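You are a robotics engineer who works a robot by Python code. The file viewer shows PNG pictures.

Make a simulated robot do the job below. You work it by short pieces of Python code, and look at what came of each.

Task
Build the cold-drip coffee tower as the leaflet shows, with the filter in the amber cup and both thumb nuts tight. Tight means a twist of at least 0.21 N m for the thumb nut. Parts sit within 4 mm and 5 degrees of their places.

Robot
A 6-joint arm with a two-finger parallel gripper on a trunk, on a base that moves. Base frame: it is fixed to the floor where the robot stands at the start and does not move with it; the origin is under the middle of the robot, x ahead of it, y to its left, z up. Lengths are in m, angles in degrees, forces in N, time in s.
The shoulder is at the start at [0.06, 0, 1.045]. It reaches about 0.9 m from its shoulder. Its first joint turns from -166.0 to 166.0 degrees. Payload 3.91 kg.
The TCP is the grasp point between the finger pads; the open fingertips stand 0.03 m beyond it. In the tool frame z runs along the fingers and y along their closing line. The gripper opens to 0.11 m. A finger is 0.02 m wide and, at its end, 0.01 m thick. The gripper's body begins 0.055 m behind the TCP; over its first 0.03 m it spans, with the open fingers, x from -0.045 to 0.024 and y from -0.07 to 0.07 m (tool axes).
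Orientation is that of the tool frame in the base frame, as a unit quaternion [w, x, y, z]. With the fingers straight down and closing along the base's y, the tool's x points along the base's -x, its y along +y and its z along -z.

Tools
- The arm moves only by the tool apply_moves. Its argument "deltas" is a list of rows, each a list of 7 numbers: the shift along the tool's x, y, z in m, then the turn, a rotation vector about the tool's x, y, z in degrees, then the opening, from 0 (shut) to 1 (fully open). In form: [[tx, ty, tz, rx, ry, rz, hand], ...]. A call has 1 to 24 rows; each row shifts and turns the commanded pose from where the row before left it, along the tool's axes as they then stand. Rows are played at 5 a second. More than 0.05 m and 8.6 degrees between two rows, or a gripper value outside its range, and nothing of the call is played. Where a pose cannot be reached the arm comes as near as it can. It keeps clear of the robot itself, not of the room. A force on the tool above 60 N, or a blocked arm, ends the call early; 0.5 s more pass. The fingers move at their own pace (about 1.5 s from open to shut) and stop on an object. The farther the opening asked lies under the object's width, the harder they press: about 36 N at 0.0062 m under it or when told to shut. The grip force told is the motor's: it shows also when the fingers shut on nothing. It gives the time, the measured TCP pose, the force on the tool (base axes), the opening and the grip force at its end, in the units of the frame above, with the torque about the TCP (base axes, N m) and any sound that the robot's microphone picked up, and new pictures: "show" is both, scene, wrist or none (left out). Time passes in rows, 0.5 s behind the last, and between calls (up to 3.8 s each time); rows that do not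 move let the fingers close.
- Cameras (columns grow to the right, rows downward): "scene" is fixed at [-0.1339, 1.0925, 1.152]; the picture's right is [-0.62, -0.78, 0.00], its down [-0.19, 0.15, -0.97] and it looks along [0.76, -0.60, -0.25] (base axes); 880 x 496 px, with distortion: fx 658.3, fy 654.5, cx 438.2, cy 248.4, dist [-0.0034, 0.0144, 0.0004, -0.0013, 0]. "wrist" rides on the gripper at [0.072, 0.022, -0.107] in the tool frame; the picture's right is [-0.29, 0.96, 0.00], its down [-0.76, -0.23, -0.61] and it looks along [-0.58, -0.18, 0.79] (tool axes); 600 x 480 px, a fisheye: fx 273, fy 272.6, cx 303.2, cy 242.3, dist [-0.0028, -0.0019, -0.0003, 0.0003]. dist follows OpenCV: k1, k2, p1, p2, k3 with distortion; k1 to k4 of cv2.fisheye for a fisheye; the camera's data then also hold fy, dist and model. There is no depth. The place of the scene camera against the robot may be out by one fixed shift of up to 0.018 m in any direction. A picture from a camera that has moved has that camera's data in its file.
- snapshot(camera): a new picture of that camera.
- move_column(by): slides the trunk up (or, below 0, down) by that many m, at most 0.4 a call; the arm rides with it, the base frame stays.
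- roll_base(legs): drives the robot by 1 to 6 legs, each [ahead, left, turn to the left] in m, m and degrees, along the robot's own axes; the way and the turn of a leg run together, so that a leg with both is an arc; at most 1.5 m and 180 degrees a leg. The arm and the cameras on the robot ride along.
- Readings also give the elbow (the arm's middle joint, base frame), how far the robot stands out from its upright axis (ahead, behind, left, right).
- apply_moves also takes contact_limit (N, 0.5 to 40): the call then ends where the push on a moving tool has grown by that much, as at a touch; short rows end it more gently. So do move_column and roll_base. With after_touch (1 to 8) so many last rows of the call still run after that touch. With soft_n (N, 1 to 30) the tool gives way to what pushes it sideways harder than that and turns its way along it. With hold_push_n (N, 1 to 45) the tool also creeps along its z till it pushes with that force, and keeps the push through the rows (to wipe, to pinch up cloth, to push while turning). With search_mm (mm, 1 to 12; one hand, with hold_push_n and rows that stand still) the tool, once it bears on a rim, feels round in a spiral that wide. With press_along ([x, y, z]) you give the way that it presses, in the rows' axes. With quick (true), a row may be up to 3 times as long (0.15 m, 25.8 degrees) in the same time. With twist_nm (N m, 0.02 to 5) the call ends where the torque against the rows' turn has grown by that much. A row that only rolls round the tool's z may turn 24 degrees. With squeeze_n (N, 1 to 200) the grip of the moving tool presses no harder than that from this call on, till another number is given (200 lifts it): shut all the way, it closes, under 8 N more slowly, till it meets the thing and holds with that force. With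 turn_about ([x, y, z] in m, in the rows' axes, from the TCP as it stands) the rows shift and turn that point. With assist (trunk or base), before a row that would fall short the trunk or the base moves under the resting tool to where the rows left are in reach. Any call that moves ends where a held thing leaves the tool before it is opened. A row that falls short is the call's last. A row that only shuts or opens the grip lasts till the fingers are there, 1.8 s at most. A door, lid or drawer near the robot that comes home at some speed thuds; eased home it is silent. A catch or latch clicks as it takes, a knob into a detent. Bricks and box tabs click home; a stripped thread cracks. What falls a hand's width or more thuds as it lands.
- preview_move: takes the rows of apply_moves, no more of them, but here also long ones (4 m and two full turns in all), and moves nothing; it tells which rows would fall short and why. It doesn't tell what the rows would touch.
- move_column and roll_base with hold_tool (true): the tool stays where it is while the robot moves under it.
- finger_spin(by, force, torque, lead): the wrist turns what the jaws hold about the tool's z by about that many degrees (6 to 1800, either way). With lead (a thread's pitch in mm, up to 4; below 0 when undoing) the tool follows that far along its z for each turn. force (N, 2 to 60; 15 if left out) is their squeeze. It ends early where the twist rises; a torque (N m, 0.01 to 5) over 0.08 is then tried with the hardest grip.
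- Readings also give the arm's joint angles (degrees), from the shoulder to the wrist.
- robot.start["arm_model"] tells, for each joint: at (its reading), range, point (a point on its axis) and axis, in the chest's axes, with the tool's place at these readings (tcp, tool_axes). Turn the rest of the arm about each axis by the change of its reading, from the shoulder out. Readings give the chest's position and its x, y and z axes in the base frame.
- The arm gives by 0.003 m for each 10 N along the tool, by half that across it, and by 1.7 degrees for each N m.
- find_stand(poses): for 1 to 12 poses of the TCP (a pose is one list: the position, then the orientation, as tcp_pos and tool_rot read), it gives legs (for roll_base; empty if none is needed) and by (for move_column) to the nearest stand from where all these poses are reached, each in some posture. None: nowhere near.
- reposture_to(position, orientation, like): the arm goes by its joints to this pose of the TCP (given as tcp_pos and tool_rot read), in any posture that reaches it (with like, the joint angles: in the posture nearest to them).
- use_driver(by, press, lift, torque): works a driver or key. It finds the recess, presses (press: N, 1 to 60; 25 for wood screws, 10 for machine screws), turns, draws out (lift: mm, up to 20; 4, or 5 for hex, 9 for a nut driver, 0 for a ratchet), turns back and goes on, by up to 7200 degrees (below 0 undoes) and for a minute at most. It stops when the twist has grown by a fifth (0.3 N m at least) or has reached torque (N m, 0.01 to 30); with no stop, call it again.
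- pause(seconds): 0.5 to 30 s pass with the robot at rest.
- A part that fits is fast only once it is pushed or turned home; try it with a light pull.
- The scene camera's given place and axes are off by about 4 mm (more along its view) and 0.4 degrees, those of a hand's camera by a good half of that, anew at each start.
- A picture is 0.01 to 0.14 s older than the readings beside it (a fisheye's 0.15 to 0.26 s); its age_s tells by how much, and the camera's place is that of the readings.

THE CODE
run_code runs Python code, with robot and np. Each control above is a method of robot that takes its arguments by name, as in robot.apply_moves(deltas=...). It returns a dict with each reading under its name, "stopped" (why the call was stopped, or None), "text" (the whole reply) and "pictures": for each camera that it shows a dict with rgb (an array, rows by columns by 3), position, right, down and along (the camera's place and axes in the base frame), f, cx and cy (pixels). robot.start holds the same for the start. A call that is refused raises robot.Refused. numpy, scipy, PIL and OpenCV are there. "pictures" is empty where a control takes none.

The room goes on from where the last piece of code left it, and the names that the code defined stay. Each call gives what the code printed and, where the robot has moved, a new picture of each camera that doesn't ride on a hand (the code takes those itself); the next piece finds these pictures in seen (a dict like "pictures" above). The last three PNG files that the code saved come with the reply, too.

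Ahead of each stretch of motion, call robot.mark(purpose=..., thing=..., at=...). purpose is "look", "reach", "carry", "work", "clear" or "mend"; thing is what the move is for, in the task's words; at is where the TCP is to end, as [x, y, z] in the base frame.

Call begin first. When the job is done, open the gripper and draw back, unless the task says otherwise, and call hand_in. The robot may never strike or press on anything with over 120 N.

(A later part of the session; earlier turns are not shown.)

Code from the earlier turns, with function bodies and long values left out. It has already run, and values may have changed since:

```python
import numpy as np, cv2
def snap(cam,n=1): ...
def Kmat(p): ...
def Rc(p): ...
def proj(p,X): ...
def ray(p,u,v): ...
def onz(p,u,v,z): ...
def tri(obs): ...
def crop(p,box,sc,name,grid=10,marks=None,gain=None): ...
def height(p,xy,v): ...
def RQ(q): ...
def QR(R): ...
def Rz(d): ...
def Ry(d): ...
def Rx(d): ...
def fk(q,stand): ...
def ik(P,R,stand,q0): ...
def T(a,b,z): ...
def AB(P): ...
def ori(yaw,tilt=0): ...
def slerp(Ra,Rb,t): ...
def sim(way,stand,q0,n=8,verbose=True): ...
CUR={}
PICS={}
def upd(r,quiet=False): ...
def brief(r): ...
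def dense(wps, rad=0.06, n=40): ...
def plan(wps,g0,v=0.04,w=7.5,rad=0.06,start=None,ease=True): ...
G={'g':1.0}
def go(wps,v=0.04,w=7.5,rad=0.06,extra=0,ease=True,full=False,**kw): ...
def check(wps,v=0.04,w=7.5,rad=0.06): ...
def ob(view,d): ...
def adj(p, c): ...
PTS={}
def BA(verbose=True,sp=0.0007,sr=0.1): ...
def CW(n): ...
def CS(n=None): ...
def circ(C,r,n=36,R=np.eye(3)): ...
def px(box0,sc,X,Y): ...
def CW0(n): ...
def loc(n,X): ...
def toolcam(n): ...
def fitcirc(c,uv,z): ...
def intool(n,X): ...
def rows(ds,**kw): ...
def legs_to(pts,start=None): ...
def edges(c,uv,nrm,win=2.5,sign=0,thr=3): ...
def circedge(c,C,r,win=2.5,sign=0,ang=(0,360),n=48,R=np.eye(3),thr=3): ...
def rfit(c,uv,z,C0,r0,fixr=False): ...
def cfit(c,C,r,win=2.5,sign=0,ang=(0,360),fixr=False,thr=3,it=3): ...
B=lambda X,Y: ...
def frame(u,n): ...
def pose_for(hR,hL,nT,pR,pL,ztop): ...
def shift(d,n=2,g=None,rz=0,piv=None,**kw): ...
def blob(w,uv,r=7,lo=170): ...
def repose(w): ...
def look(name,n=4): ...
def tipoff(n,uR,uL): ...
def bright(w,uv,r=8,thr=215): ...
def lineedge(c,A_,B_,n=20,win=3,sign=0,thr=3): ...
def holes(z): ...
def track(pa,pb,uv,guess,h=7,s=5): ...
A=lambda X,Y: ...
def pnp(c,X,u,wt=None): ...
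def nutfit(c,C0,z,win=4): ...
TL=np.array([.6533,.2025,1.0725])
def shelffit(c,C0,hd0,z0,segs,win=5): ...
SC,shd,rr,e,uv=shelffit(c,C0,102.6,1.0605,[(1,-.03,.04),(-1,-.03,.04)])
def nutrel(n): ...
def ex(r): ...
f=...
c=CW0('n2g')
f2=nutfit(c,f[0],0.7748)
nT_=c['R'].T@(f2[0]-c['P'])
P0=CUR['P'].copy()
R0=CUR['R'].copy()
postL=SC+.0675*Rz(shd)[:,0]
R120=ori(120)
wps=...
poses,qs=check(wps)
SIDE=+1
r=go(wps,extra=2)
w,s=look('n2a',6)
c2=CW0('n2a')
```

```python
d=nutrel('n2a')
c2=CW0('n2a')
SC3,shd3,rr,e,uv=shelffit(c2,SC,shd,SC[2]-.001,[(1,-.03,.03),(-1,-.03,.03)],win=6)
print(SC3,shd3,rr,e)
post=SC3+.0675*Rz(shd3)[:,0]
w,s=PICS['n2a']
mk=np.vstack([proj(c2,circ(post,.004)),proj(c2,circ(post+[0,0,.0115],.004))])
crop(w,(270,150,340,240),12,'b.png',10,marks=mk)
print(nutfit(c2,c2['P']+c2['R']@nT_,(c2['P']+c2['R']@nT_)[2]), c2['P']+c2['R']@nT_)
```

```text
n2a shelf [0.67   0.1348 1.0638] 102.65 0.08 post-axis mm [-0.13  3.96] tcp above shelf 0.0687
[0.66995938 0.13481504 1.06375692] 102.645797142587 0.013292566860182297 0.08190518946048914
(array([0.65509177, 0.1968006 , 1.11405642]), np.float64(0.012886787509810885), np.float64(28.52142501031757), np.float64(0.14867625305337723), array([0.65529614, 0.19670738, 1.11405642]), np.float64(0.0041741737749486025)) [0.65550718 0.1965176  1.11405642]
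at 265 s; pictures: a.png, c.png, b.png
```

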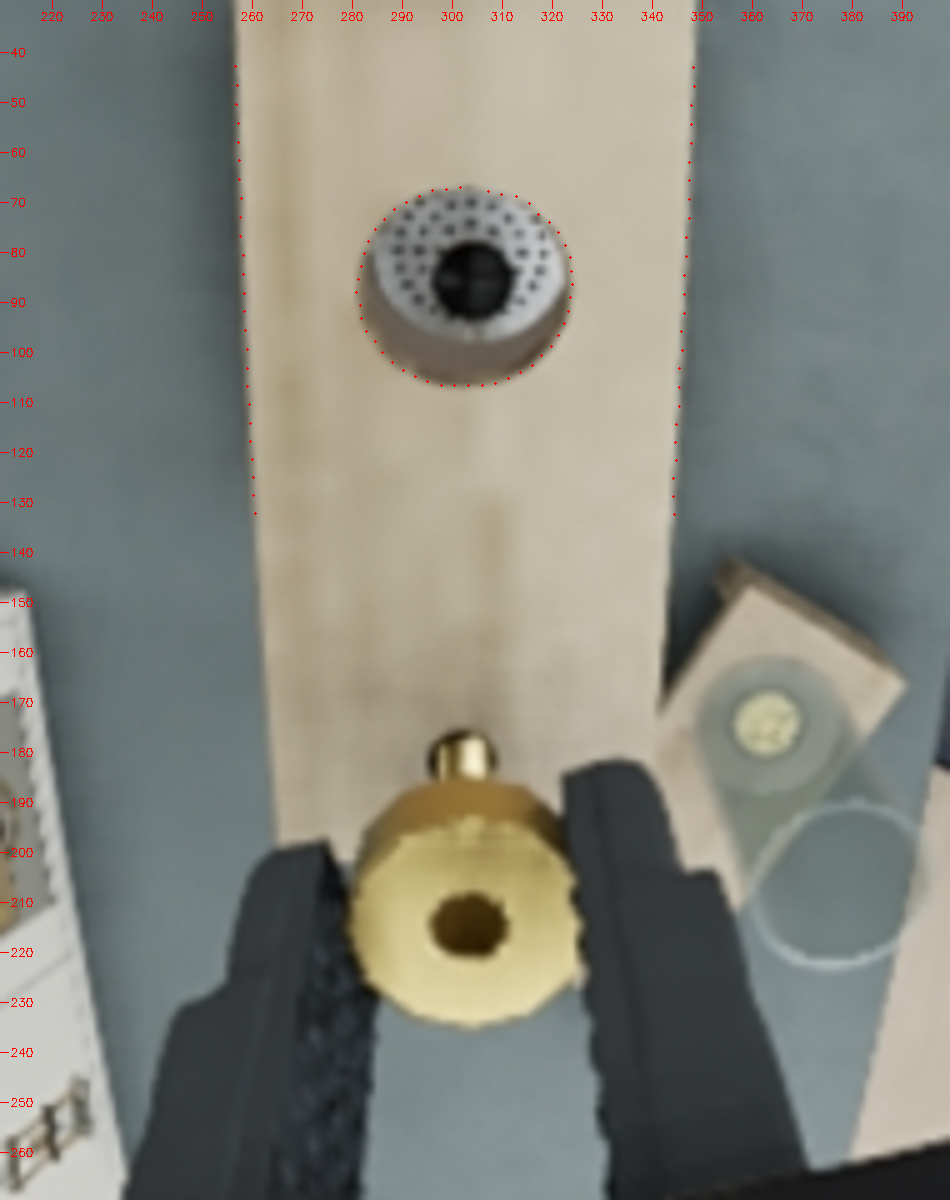

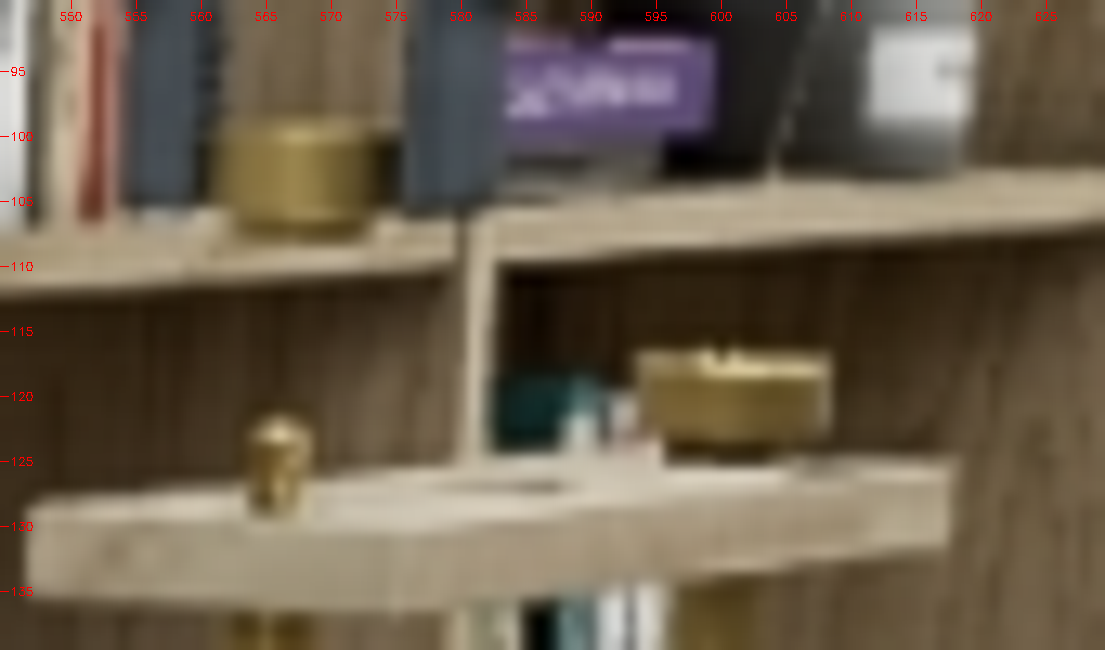

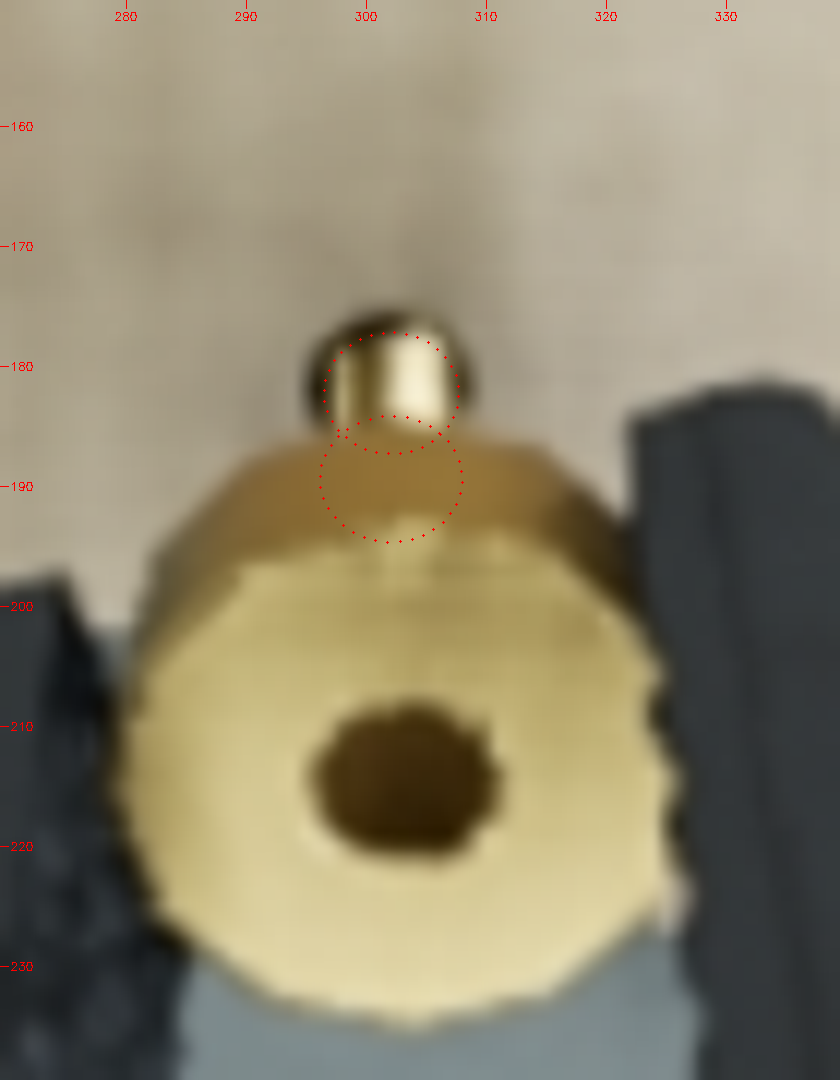

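```python
SC=SC3.copy(); shd=shd3
Rt=CUR['R']
dv=Rt.T@np.array([-.0001,.0034,-.019])
r=rows([[*(dv*k),0,0,0,0] for k in (.35,.35,.2,.1,0,0)],contact_limit=3)
d=nutrel('n2b')
```

```text
t 267.5 stop: None P [0.6527, 0.1995, 1.1115] q [0.0, 0.865, -0.501, -0.001] F [0.0, -0.1, -0.4] T [-0.01, 0.01, -0.01] w 0.0262 g 36.0 j [13.4, 30.6, 0.0, 81.8, 0.2, 67.7, -121.0]
['mean force: [-0.09, 0.23, -0.64]', "joints allow a turn about the tool's z of: [290.0, -50.0]"]
n2b shelf [0.6683 0.1325 1.0604] 102.61 0.06 post-axis mm [-0.04  0.36] tcp above shelf 0.0505
at 268 s; pictures: scene, a.png, c.png
```

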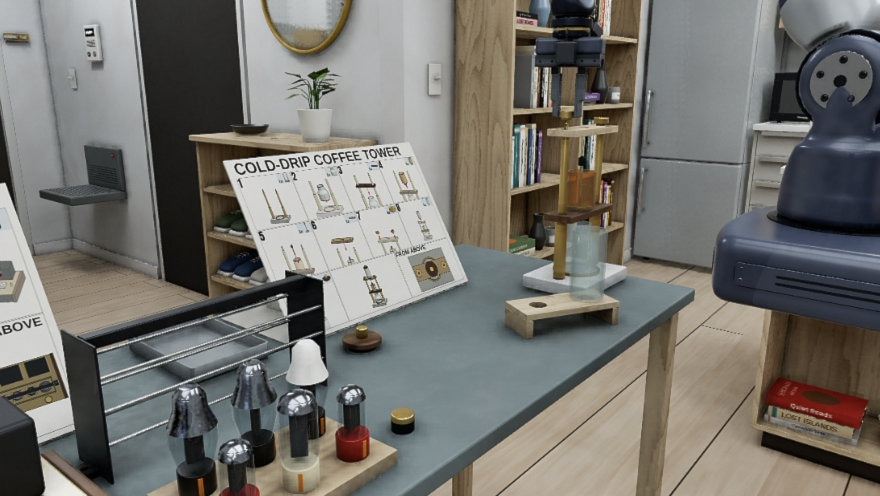

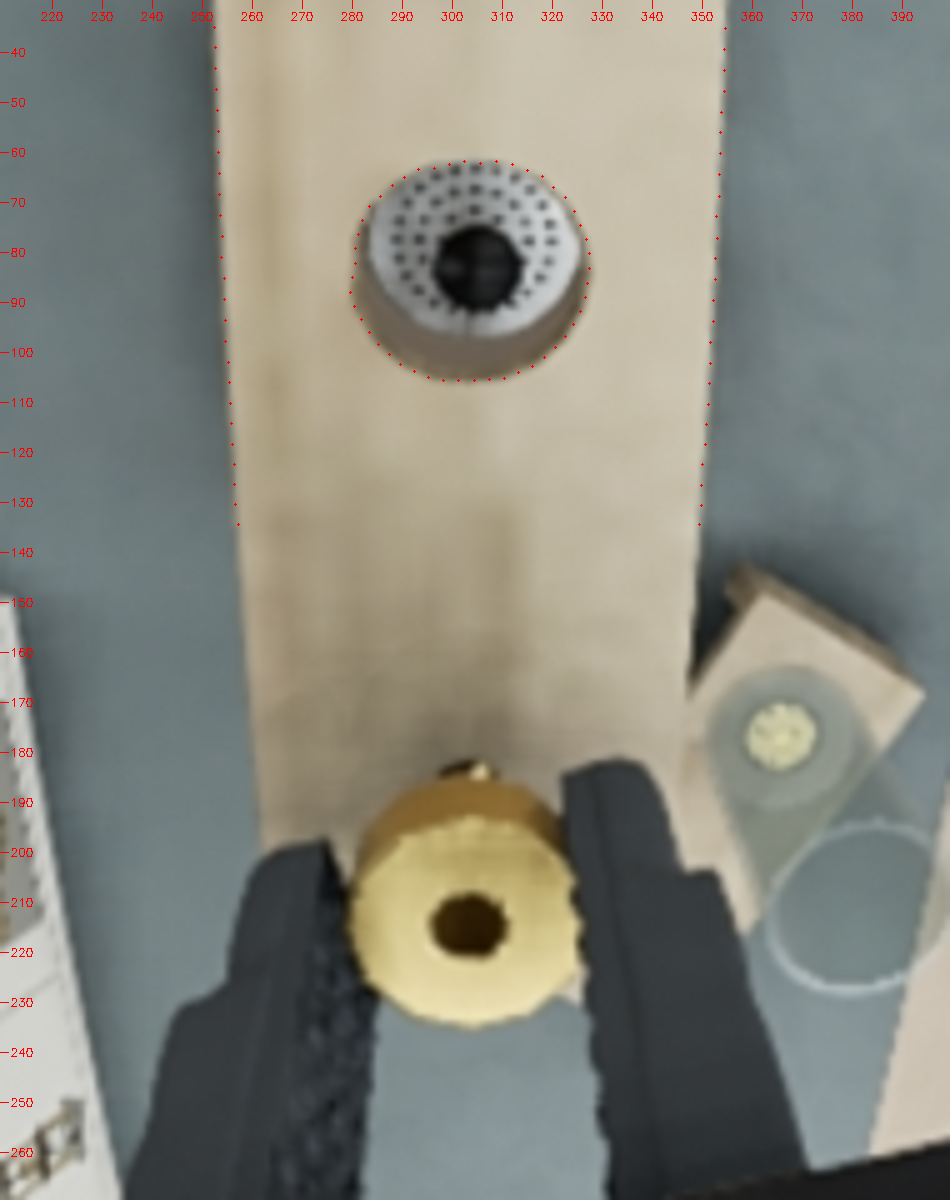

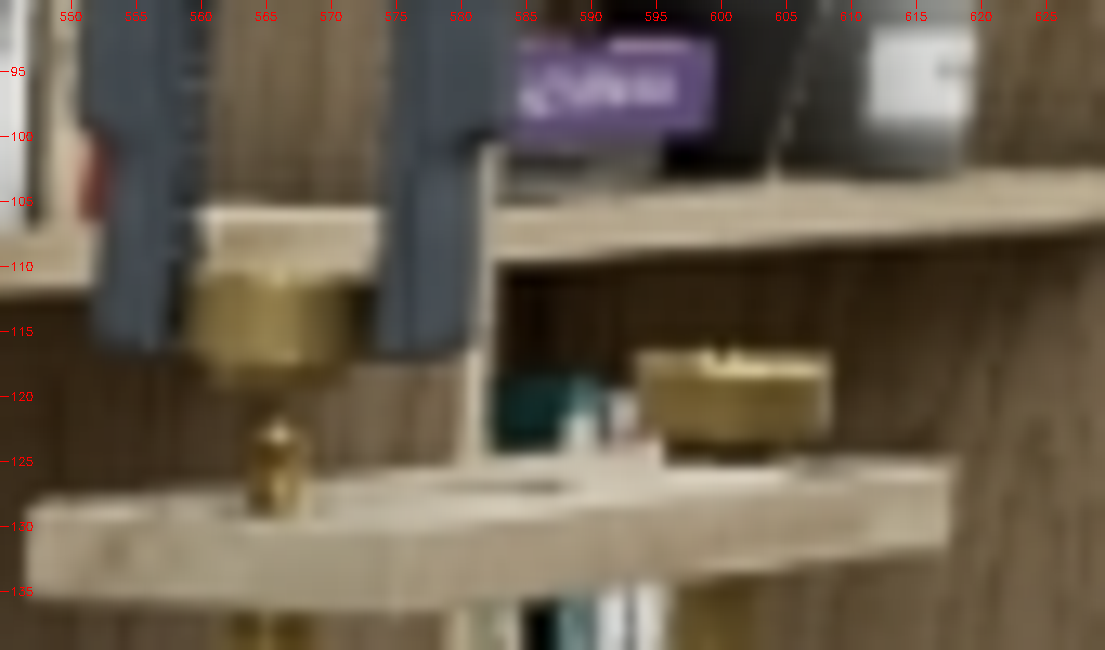

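```python
r=rows([[0,0,.002,0,0,0,0]]*3+[[0,0,.001,0,0,0,0]]*7+[[0,0,0,0,0,0,0]]*2,contact_limit=3)
d=nutrel('n2c')
```

```text
t 270.1 stop: stopped in row 10: the force on the tool changed by as much as was asked; the commanded pose now lies on the row's line, as far along as the tool got P [0.6544, 0.2002, 1.0995] q [0.0, 0.865, -0.502, -0.002] F [-2.4, -1.2, -1.3] T [-0.04, 0.09, 0.0] w 0.0262 g 36.0 j [13.4, 31.6, 0.0, 82.4, 0.2, 66.2, -120.9]
["joints allow a turn about the tool's z of: [290.0, -50.0]", "stopped in row 10: the force on the tool changed by as much as was asked; the commanded pose now lies on the row's line, as far along as the tool got"]
n2c shelf [0.67   0.1349 1.063 ] 102.66 0.06 post-axis mm [0.39 0.26] tcp above shelf 0.039
at 270 s; pictures: scene, a.png, c.png
```

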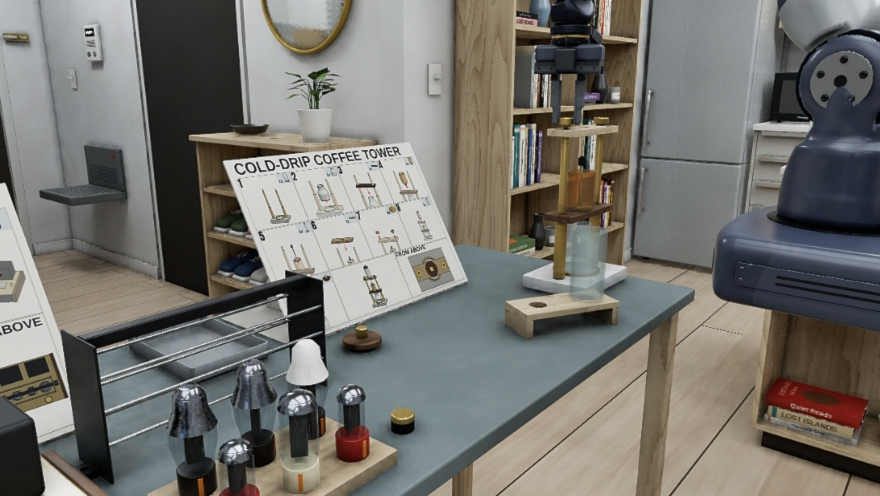

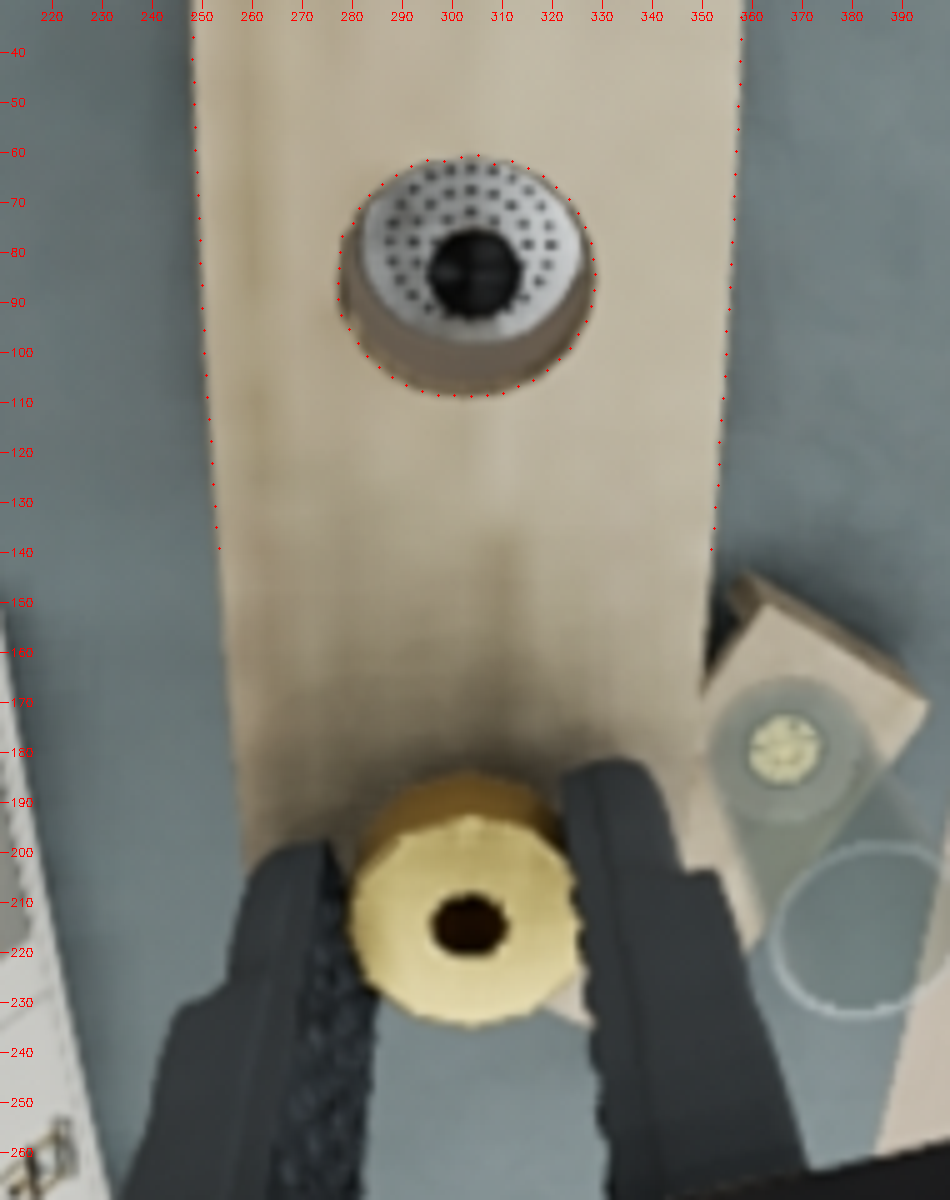

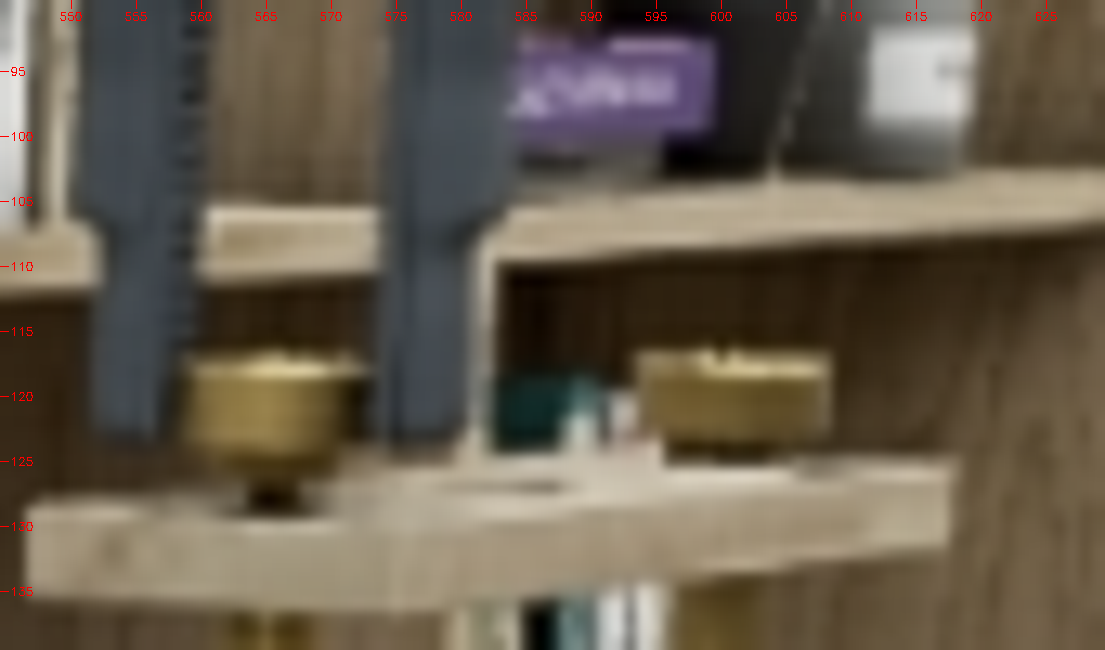

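```python
robot.mark(purpose='work',thing='thumb nut',at=[0.6544,0.2002,1.095])
r=rows([[0,0,0,0,0,a,0] for a in [6,12]+[18]*11+[12,6]],hold_push_n=3,twist_nm=.15)
w,s=look('n2d',4)
crop(s,(545,90,630,140),13,'c.png',5); crop(w,(150,60,450,300),3,'a.png',20)
```

```text
t 273.6 stop: None P [0.6542, 0.2008, 1.1014] q [0.0, 0.838, 0.546, 0.001] F [-2.4, 2.6, 3.0] T [-0.02, 0.02, 0.0] w 0.0262 g 36.3 j [13.2, 31.6, 0.0, 82.7, 0.1, 65.7, 112.9]
["joints allow a turn about the tool's z of: [60.0, -280.0]"]
at 274 s; pictures: scene, c.png, a.png
```

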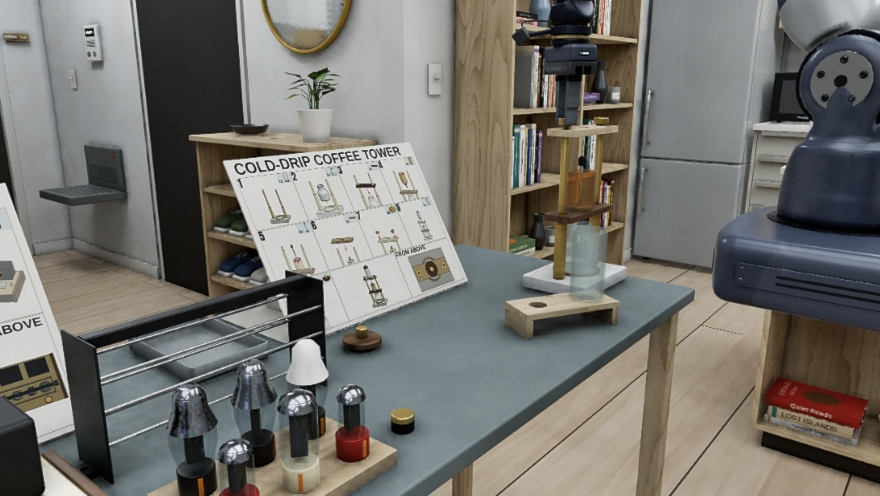

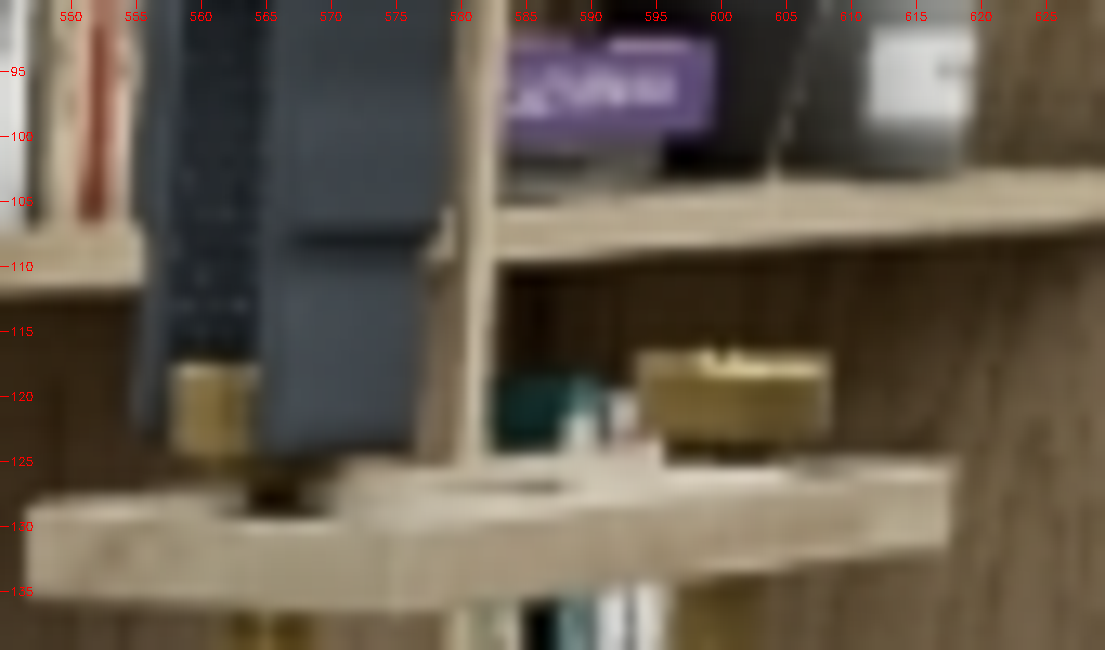

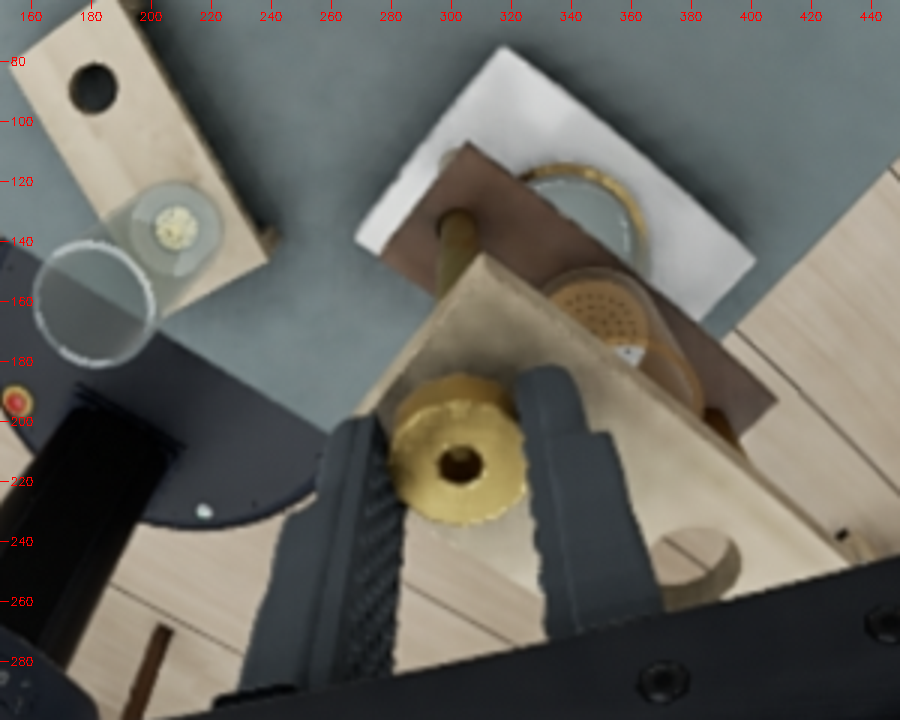

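```python
r=robot.finger_spin(by=1700,force=15,torque=0.30,lead=1.25)
upd(r,True); print(r['text']); G['g']=r['gripper_width']/.11
w,s=look('n2e',4)
crop(s,(545,90,630,140),13,'c.png',5); crop(w,(150,60,450,300),3,'a.png',20)
```

```text
time_s: 340.0
tcp_pos: [0.653, 0.2006, 1.0969]
tool_rot: [-0.001, 0.975, 0.222, 0.006]
force: [0.8, -0.3, 0.1]
mean force: [-0.07, 0.1, -0.24]
ft_torque: [0.02, -0.03, 0.0]
gripper_width: 0.0417
grasp_force: 0.1
joint angles: [13.5, 31.3, 0.0, 83.5, 0.4, 64.4, 153.0]
elbow: [0.3582, 0.2051, 1.4736]
trunk travel left (down, up): [-0.585, 0.005]
robot x, y, heading: [0.138, 0.1918, 12.2]
stands out: [0.607, 0.296, 0.296, 0.296]
chest position: [0.1357, 0.1965, 1.1455]
chest axes: [[0.9769, 0.2137, -0.0007], [-0.2137, 0.9769, -0.0002], [0.0007, 0.0004, 1.0]]
fingers rolled: 1120.0
strokes: 7
at 340 s; pictures: scene, c.png, a.png
```

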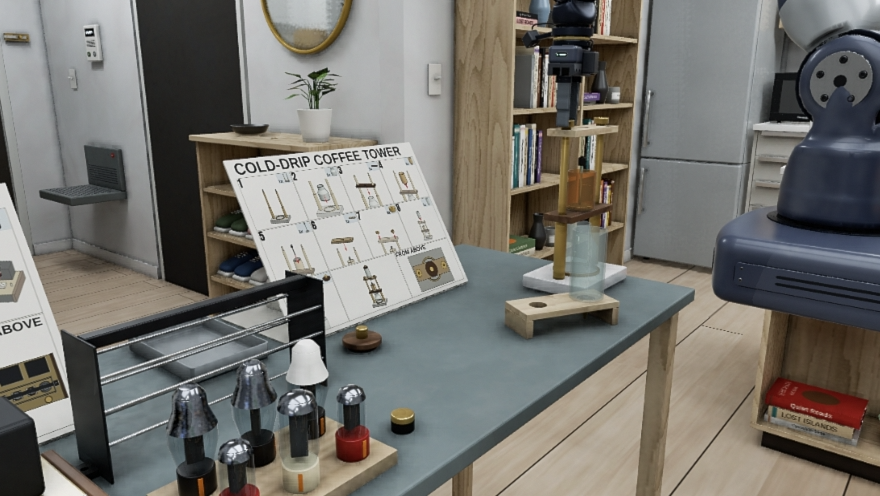

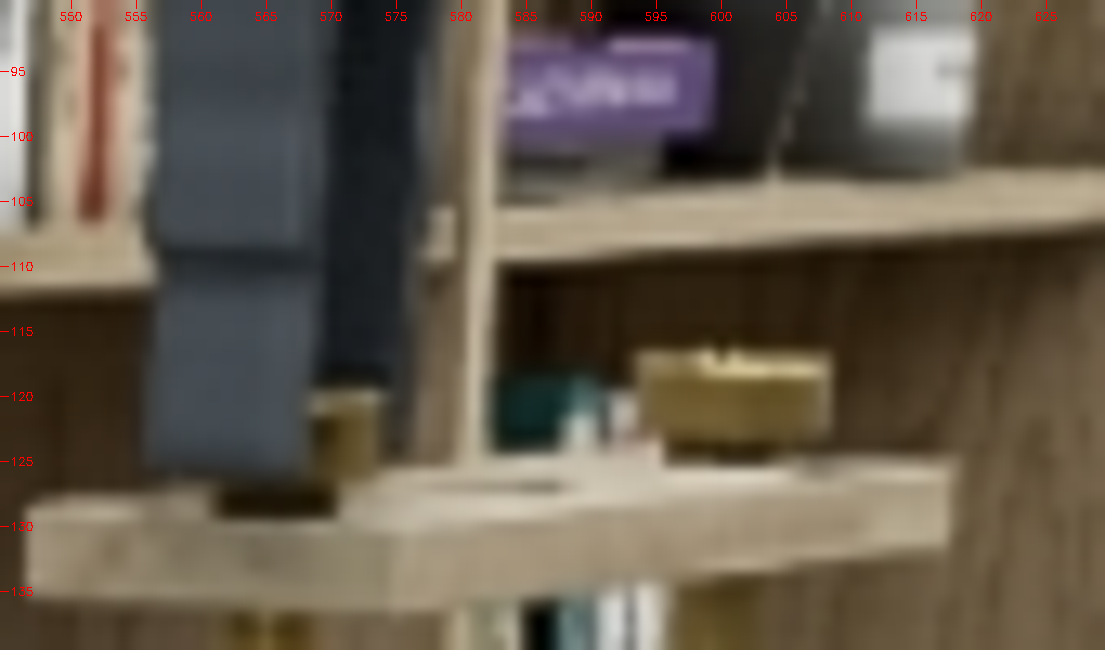

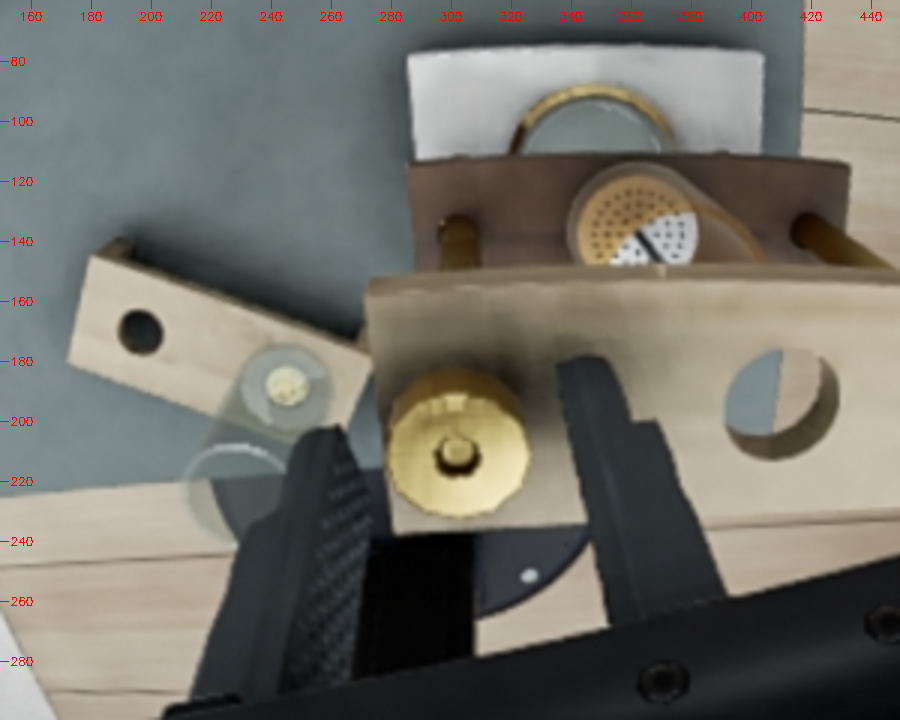

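```python
r=robot.finger_spin(by=720,force=15,torque=0.30,lead=1.25)
upd(r,True); print(r['text']); G['g']=r['gripper_width']/.11
w,s=look('n2f',4)
crop(s,(545,90,630,140),13,'c.png',5); crop(w,(150,60,450,300),3,'a.png',20)
```

```text
time_s: 390.9
tcp_pos: [0.6541, 0.1996, 1.0968]
tool_rot: [-0.001, 0.975, 0.223, 0.002]
force: [-0.6, 0.0, 0.1]
mean force: [0.02, 0.26, -0.26]
ft_torque: [-0.01, -0.03, -0.01]
gripper_width: 0.0424
grasp_force: 0.2
joint angles: [13.3, 31.6, 0.0, 83.2, 0.2, 64.8, 153.0]
elbow: [0.3607, 0.2073, 1.4681]
trunk travel left (down, up): [-0.585, 0.005]
robot x, y, heading: [0.138, 0.1918, 12.2]
stands out: [0.608, 0.296, 0.296, 0.296]
chest position: [0.1357, 0.1965, 1.1455]
chest axes: [[0.9769, 0.2137, -0.0007], [-0.2137, 0.9769, -0.0002], [0.0007, 0.0004, 1.0]]
fingers rolled: 720.0
strokes: 5
at 391 s; pictures: scene, c.png, a.png
```

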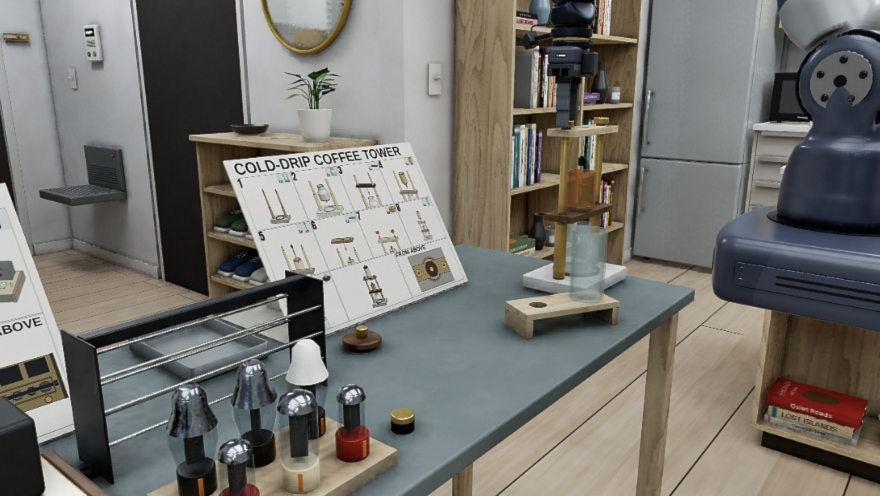

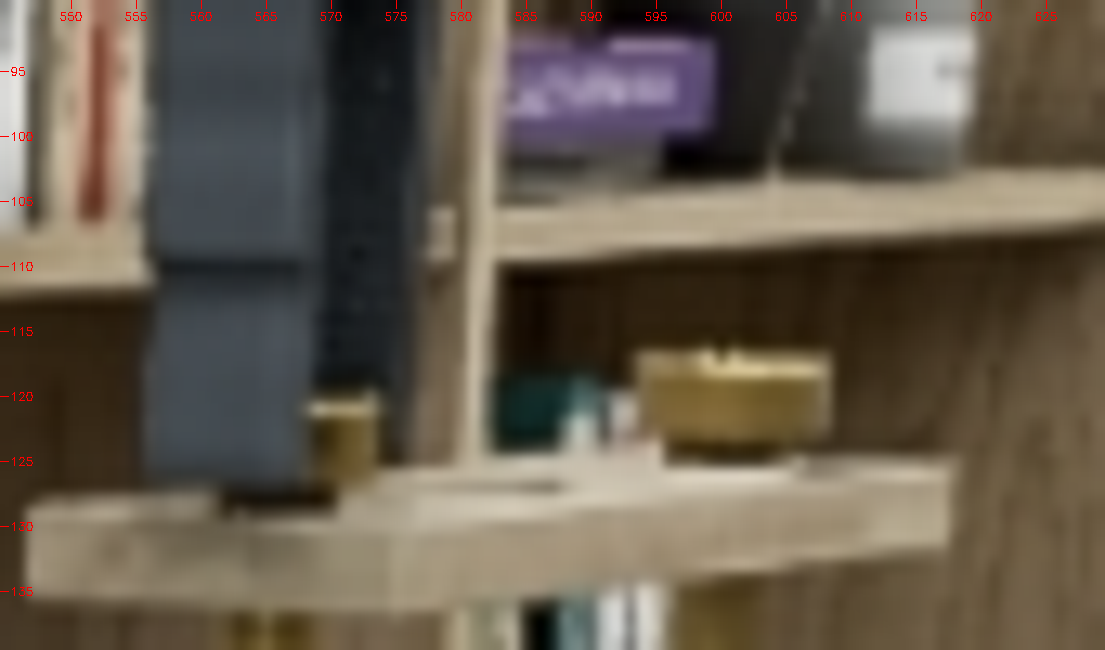

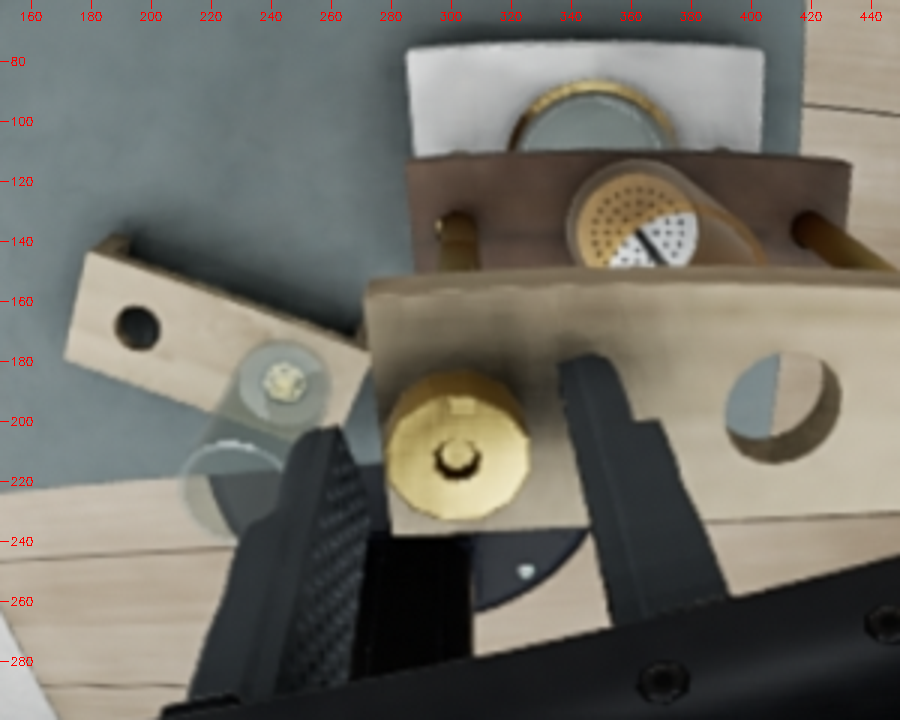

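```python
print(list(PICS.keys()))
import cv2
def prof(name,x0,x1,y0,y1):
    im=np.asarray(PICS[name][1]['rgb'],float)
    return im[y0:y1,x0:x1].mean(1)
for n in ['n2c','n2d','n2e','n2f']:
    x0,x1=(570,573) if n in('n2e','n2f') else ((559,563) if n=='n2d' else (562,570))
    p=prof(n,x0,x1,113,132); print(n,(p[:,0]-p[:,2]).round().astype(int))
for n in ['n2e','n2f']:
    c=CW0(n)
    Cn=c['P']+c['R']@[0,0,.019]
    ff=nutfit(c,Cn,Cn[2]); print(n,c['P'].round(4),[np.round(x,4) for x in ff],(c['R'].T@(ff[0]-c['P'])).round(4), 'yaw',np.degrees(np.arctan2(c['R'][1,1],c['R'][0,1])))
    
from PIL import Image
ims=[]
for n in ['n2d','n2e','n2f']:
    im=np.asarray(PICS[n][0]['rgb']).astype(np.uint8)[175:245,270:340]
    ims.append(cv2.resize(im,None,fx=7,fy=7,interpolation=cv2.INTER_CUBIC))
Image.fromarray(np.hstack(ims)).save('a.png')
```

```text
['0', '1', '2', '3', '4', '5', '6', '7', '8', '9', '10', '11', '12', '13', '14', '15', '16', '17', '18', '19', '20', '21', '22', '23', '24', '25', '26', '27', '28', '29', '30', '31', '32', '33', '34', '35', '36', '37', '38', '39', '40', '41', '42', '43', '44', '45', '46', '47', '48', '49', '50', '51', '52', '53', '54', '55', '56', '57', '58', '59', '60', '61', '62', 'n2g', 'n2a', 'n2b', 'n2c', 'n2d', 'n2e', 'n2f']
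n2c [30 30 32 37 49 61 68 70 71 70 66 60 51 43 35 27 28 31 34]
n2d [-9 -9 -8  0 18 39 54 59 59 60 58 53 46 39 35 32 33 36 37]
n2e [-7 -7 -7 -7 -6  0 13 31 44 48 48 49 50 47 41 33 30 31 33]
n2f [-8 -8 -7 -7 -7 -3  8 28 47 54 54 54 55 52 44 35 31 32 34]
n2e [0.6546 0.2005 1.0977] [array([0.6561, 0.2014, 1.0787]), np.float64(0.0126), np.float64(25.437), np.float64(0.0606), array([0.6563, 0.2016, 1.0787]), np.float64(0.0044)] [ 0.0015 -0.0002  0.019 ] yaw -64.27903255308892
n2f [0.6533 0.1996 1.0967] [array([0.654 , 0.2004, 1.0777]), np.float64(0.0127), np.float64(13.6509), np.float64(0.0984), array([0.6543, 0.2006, 1.0777]), np.float64(0.0044)] [ 0.0009 -0.0004  0.019 ] yaw -63.85464868408182
at 391 s; pictures: a.png
```

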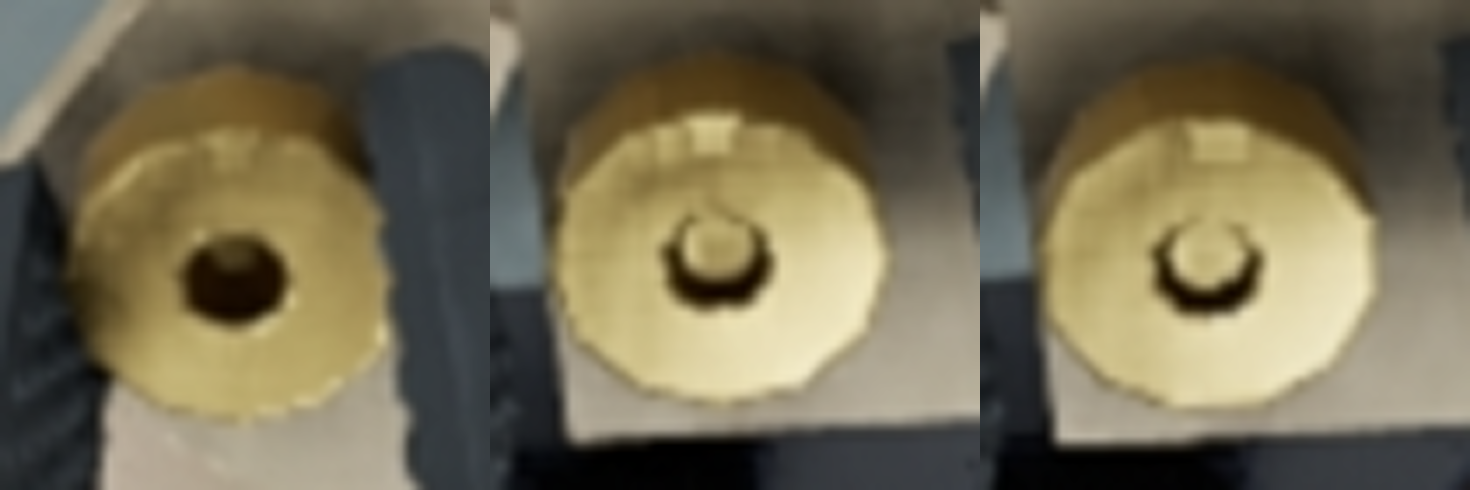

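```python
dv=CUR['R'].T@np.array([.0004,.0005,0])
g0=G['g']
r=rows([[*dv,0,0,-6,g0],[0,0,0,0,0,-14,g0],[0,0,0,0,0,-16,g0*.9],[0,0,0,0,0,-8,.31],[0,0,0,0,0,-3.5,.29],[0,0,0,0,0,0,0],[0,0,0,0,0,0,0],[0,0,0,0,0,0,0]],squeeze_n=200)
t0=np.array(r['ft_torque'])
r=rows([[0,0,0,0,0,2,0]]*24,twist_nm=.28)
print(r['text'])
```

```text
t 393.2 stop: None P [0.6543, 0.2006, 1.096] q [0.001, 0.802, 0.598, 0.003] F [-1.0, 1.4, -0.8] T [0.09, 0.06, 0.09] w 0.0264 g 36.0 j [13.2, 31.6, 0.0, 83.3, 0.1, 64.7, 105.7]
['mean force: [-1.39, 0.56, 0.22]', "joints allow a turn about the tool's z of: [60.0, -270.0]"]
t 394.2 stop: stopped in row 3: the torque grew by the amount asked; the commanded pose is now the measured one P [0.6544, 0.2007, 1.096] q [-0.001, 0.815, 0.579, 0.003] F [-0.4, 0.8, 0.3] T [-0.03, 0.0, -0.17] w 0.0264 g 36.1 j [13.3, 31.7, 0.0, 83.2, 0.3, 64.9, 108.0]
["joints allow a turn about the tool's z of: [60.0, -280.0]", 'stopped in row 3: the torque grew by the amount asked; the commanded pose is now the measured one']
time_s: 394.2
tcp_pos: [0.6544, 0.2007, 1.096]
tool_rot: [-0.001, 0.815, 0.579, 0.003]
force: [-0.4, 0.8, 0.3]
ft_torque: [-0.03, 0.0, -0.17]
gripper_width: 0.0264
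grasp_force: 36.1
joint angles: [13.3, 31.7, 0.0, 83.2, 0.3, 64.9, 108.0]
elbow: [0.3607, 0.2073, 1.4681]
joints allow a turn about the tool's z of: [60.0, -280.0]
trunk travel left (down, up): [-0.585, 0.005]
robot x, y, heading: [0.138, 0.1918, 12.2]
stands out: [0.589, 0.296, 0.296, 0.296]
chest position: [0.1356, 0.1967, 1.1455]
chest axes: [[0.9769, 0.2137, -0.0006], [-0.2137, 0.9769, -0.0003], [0.0006, 0.0005, 1.0]]
stopped in row 3: the torque grew by the amount asked; the commanded pose is now the measured one
at 394 s; pictures: scene
```

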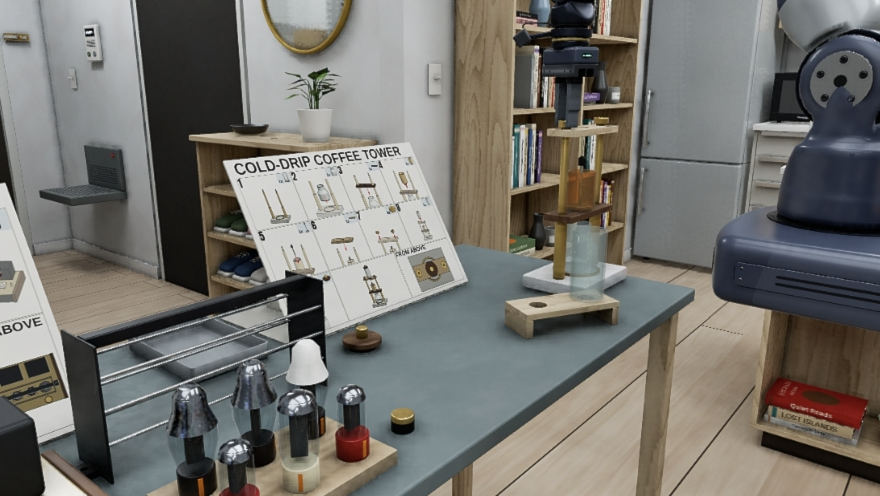

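```python
def tq():
    r=upd(robot.pause(seconds=0.5),True); return r
r=tq(); print(r['ft_torque'],r['joint angles'] if 'joint angles' in r else r.keys())
for k in range(6):
    r=rows([[0,0,0,0,0,.5,0],[0,0,0,0,0,.5,0],[0,0,0,0,0,0,0]])
    if abs(r['ft_torque'][2])>=.26: break
```

```text
[-0.02, -0.08, -0.08] [13.3, 31.7, 0.0, 83.2, 0.3, 64.9, 107.9]
t 395.6 stop: None P [0.6544, 0.2007, 1.096] q [-0.001, 0.815, 0.579, 0.004] F [5.4, 1.8, 1.3] T [-0.03, -0.02, 0.23] w 0.0264 g 35.8 j [13.3, 31.6, 0.0, 83.3, 0.3, 64.7, 108.1]
["joints allow a turn about the tool's z of: [60.0, -280.0]"]
t 396.3 stop: None P [0.6544, 0.2006, 1.096] q [-0.001, 0.818, 0.575, 0.003] F [0.4, 0.9, -0.1] T [-0.03, -0.02, 0.32] w 0.0264 g 35.7 j [13.4, 31.7, 0.0, 83.2, 0.4, 64.8, 108.8]
["joints allow a turn about the tool's z of: [60.0, -280.0]"]
at 396 s; pictures: scene
```

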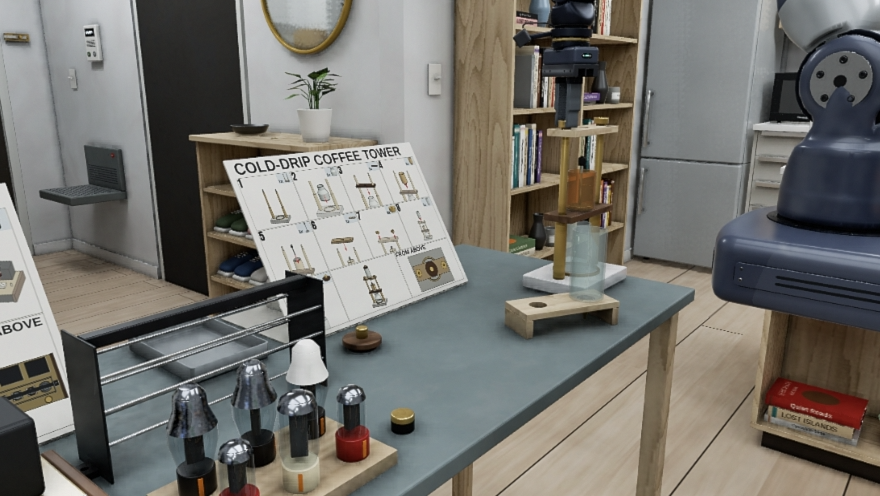

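```python
w,s=look('n2h',2)
P0=CUR['P'].copy(); R0=CUR['R'].copy()
Gp=np.array(PTS['glass']); print(Gp)
for n in ['n2a','n2b','n2d']:
    c=CW0(n)
    C,rr,e,uv=cfit(c,Gp,.027,win=5,sign=-1); print(n,C.round(4),round(rr,4),round(e,2))
Rg=ori(12)
wps=[(P0+[0,0,.045],R0,.42,.02),(np.array([Gp[0]+.005,Gp[1]-.003,1.135]),ori(-20),.6,.06),(np.array([Gp[0],Gp[1],.974]),Rg,.70)]
G['g']=.40
poses,qs=check(wps)
G['g']=0
for P,R,g in poses: print(P.round(3),round(g,2),round(np.degrees(np.arctan2(R[1,1],R[0,1]))-90))
for z in (1.184,1.25,1.27):
    print(z,ik(np.array([.669,.134,z]),Rg,CUR['stand'],qs[-1]))
for yaw in (12,40,60):
    print(ik(np.array([.654,.625,.795]),ori(yaw),CUR['stand'],qs[-1]))
```

```text
[0.52579204 0.27843592 0.91410199]
n2a [0.5266 0.2809 0.9141] 0.0282 0.15
n2b [0.526  0.2769 0.9141] 0.0279 0.14
n2d [0.5273 0.2805 0.9141] 0.0279 0.15
rows 20 err 0.0 qmin [ 1. 15. 81. -0. 36. -0.] qmax [ 13.  32. 112.   0.  71. 109.] step [1. 5. 2. 0. 7. 7.]
every row is in reach
[0.653 0.201 1.097] 0.4 -110
[0.653 0.201 1.109] 0.41 -110
[0.651 0.202 1.133] 0.42 -108
[0.642 0.208 1.14 ] 0.44 -101
[0.632 0.214 1.141] 0.45 -94
[0.622 0.22  1.14 ] 0.47 -87
[0.613 0.226 1.14 ] 0.48 -80
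[0.603 0.232 1.139] 0.49 -73
[0.593 0.237 1.138] 0.51 -66
[0.584 0.243 1.138] 0.52 -59
[0.574 0.249 1.137] 0.54 -52
[0.565 0.255 1.135] 0.55 -45
[0.556 0.26  1.131] 0.57 -38
[0.548 0.265 1.125] 0.59 -31
[0.54  0.27  1.117] 0.6 -23
[0.533 0.274 1.103] 0.62 -16
[0.529 0.276 1.081] 0.63 -9
[0.528 0.277 1.045] 0.66 -2
[0.527 0.278 1.01 ] 0.68 5
[0.526 0.278 0.986] 0.69 10
[0.526 0.278 0.974] 0.7 12
1.184 (array([ 2.13028064e+01,  2.98493761e+01,  7.00563945e+01, -3.14515625e-02,
        8.01097564e+01, -2.09625593e+01]), np.float64(1.310511929565231e-13))
1.25 (array([ 2.12989287e+01,  2.80459686e+01,  6.12861418e+01, -3.11910353e-02,
        9.06834175e+01, -2.09636731e+01]), np.float64(2.533838433810369e-13))
1.27 (array([ 2.12977536e+01,  2.78850279e+01,  5.81151145e+01, -3.12998709e-02,
        9.40153858e+01, -2.09640648e+01]), np.float64(3.729266490641495e-13))
(array([-2.97850351e+01,  8.40570433e+01,  4.01060974e+01, -4.71267695e-03,
        5.58702637e+01,  3.01209579e+01]), np.float64(2.2008078510407944e-11))
(array([-2.97845538e+01,  8.40546475e+01,  4.01117830e+01, -4.71318645e-03,
        5.58669774e+01,  2.12047690e+00]), np.float64(6.727387867667984e-12))
(array([-2.97838311e+01,  8.40533180e+01,  4.01149379e+01, -4.71507058e-03,
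        5.58651541e+01, -1.78802447e+01]), np.float64(2.8996937642319854e-13))
at 396 s; pictures: scene
```

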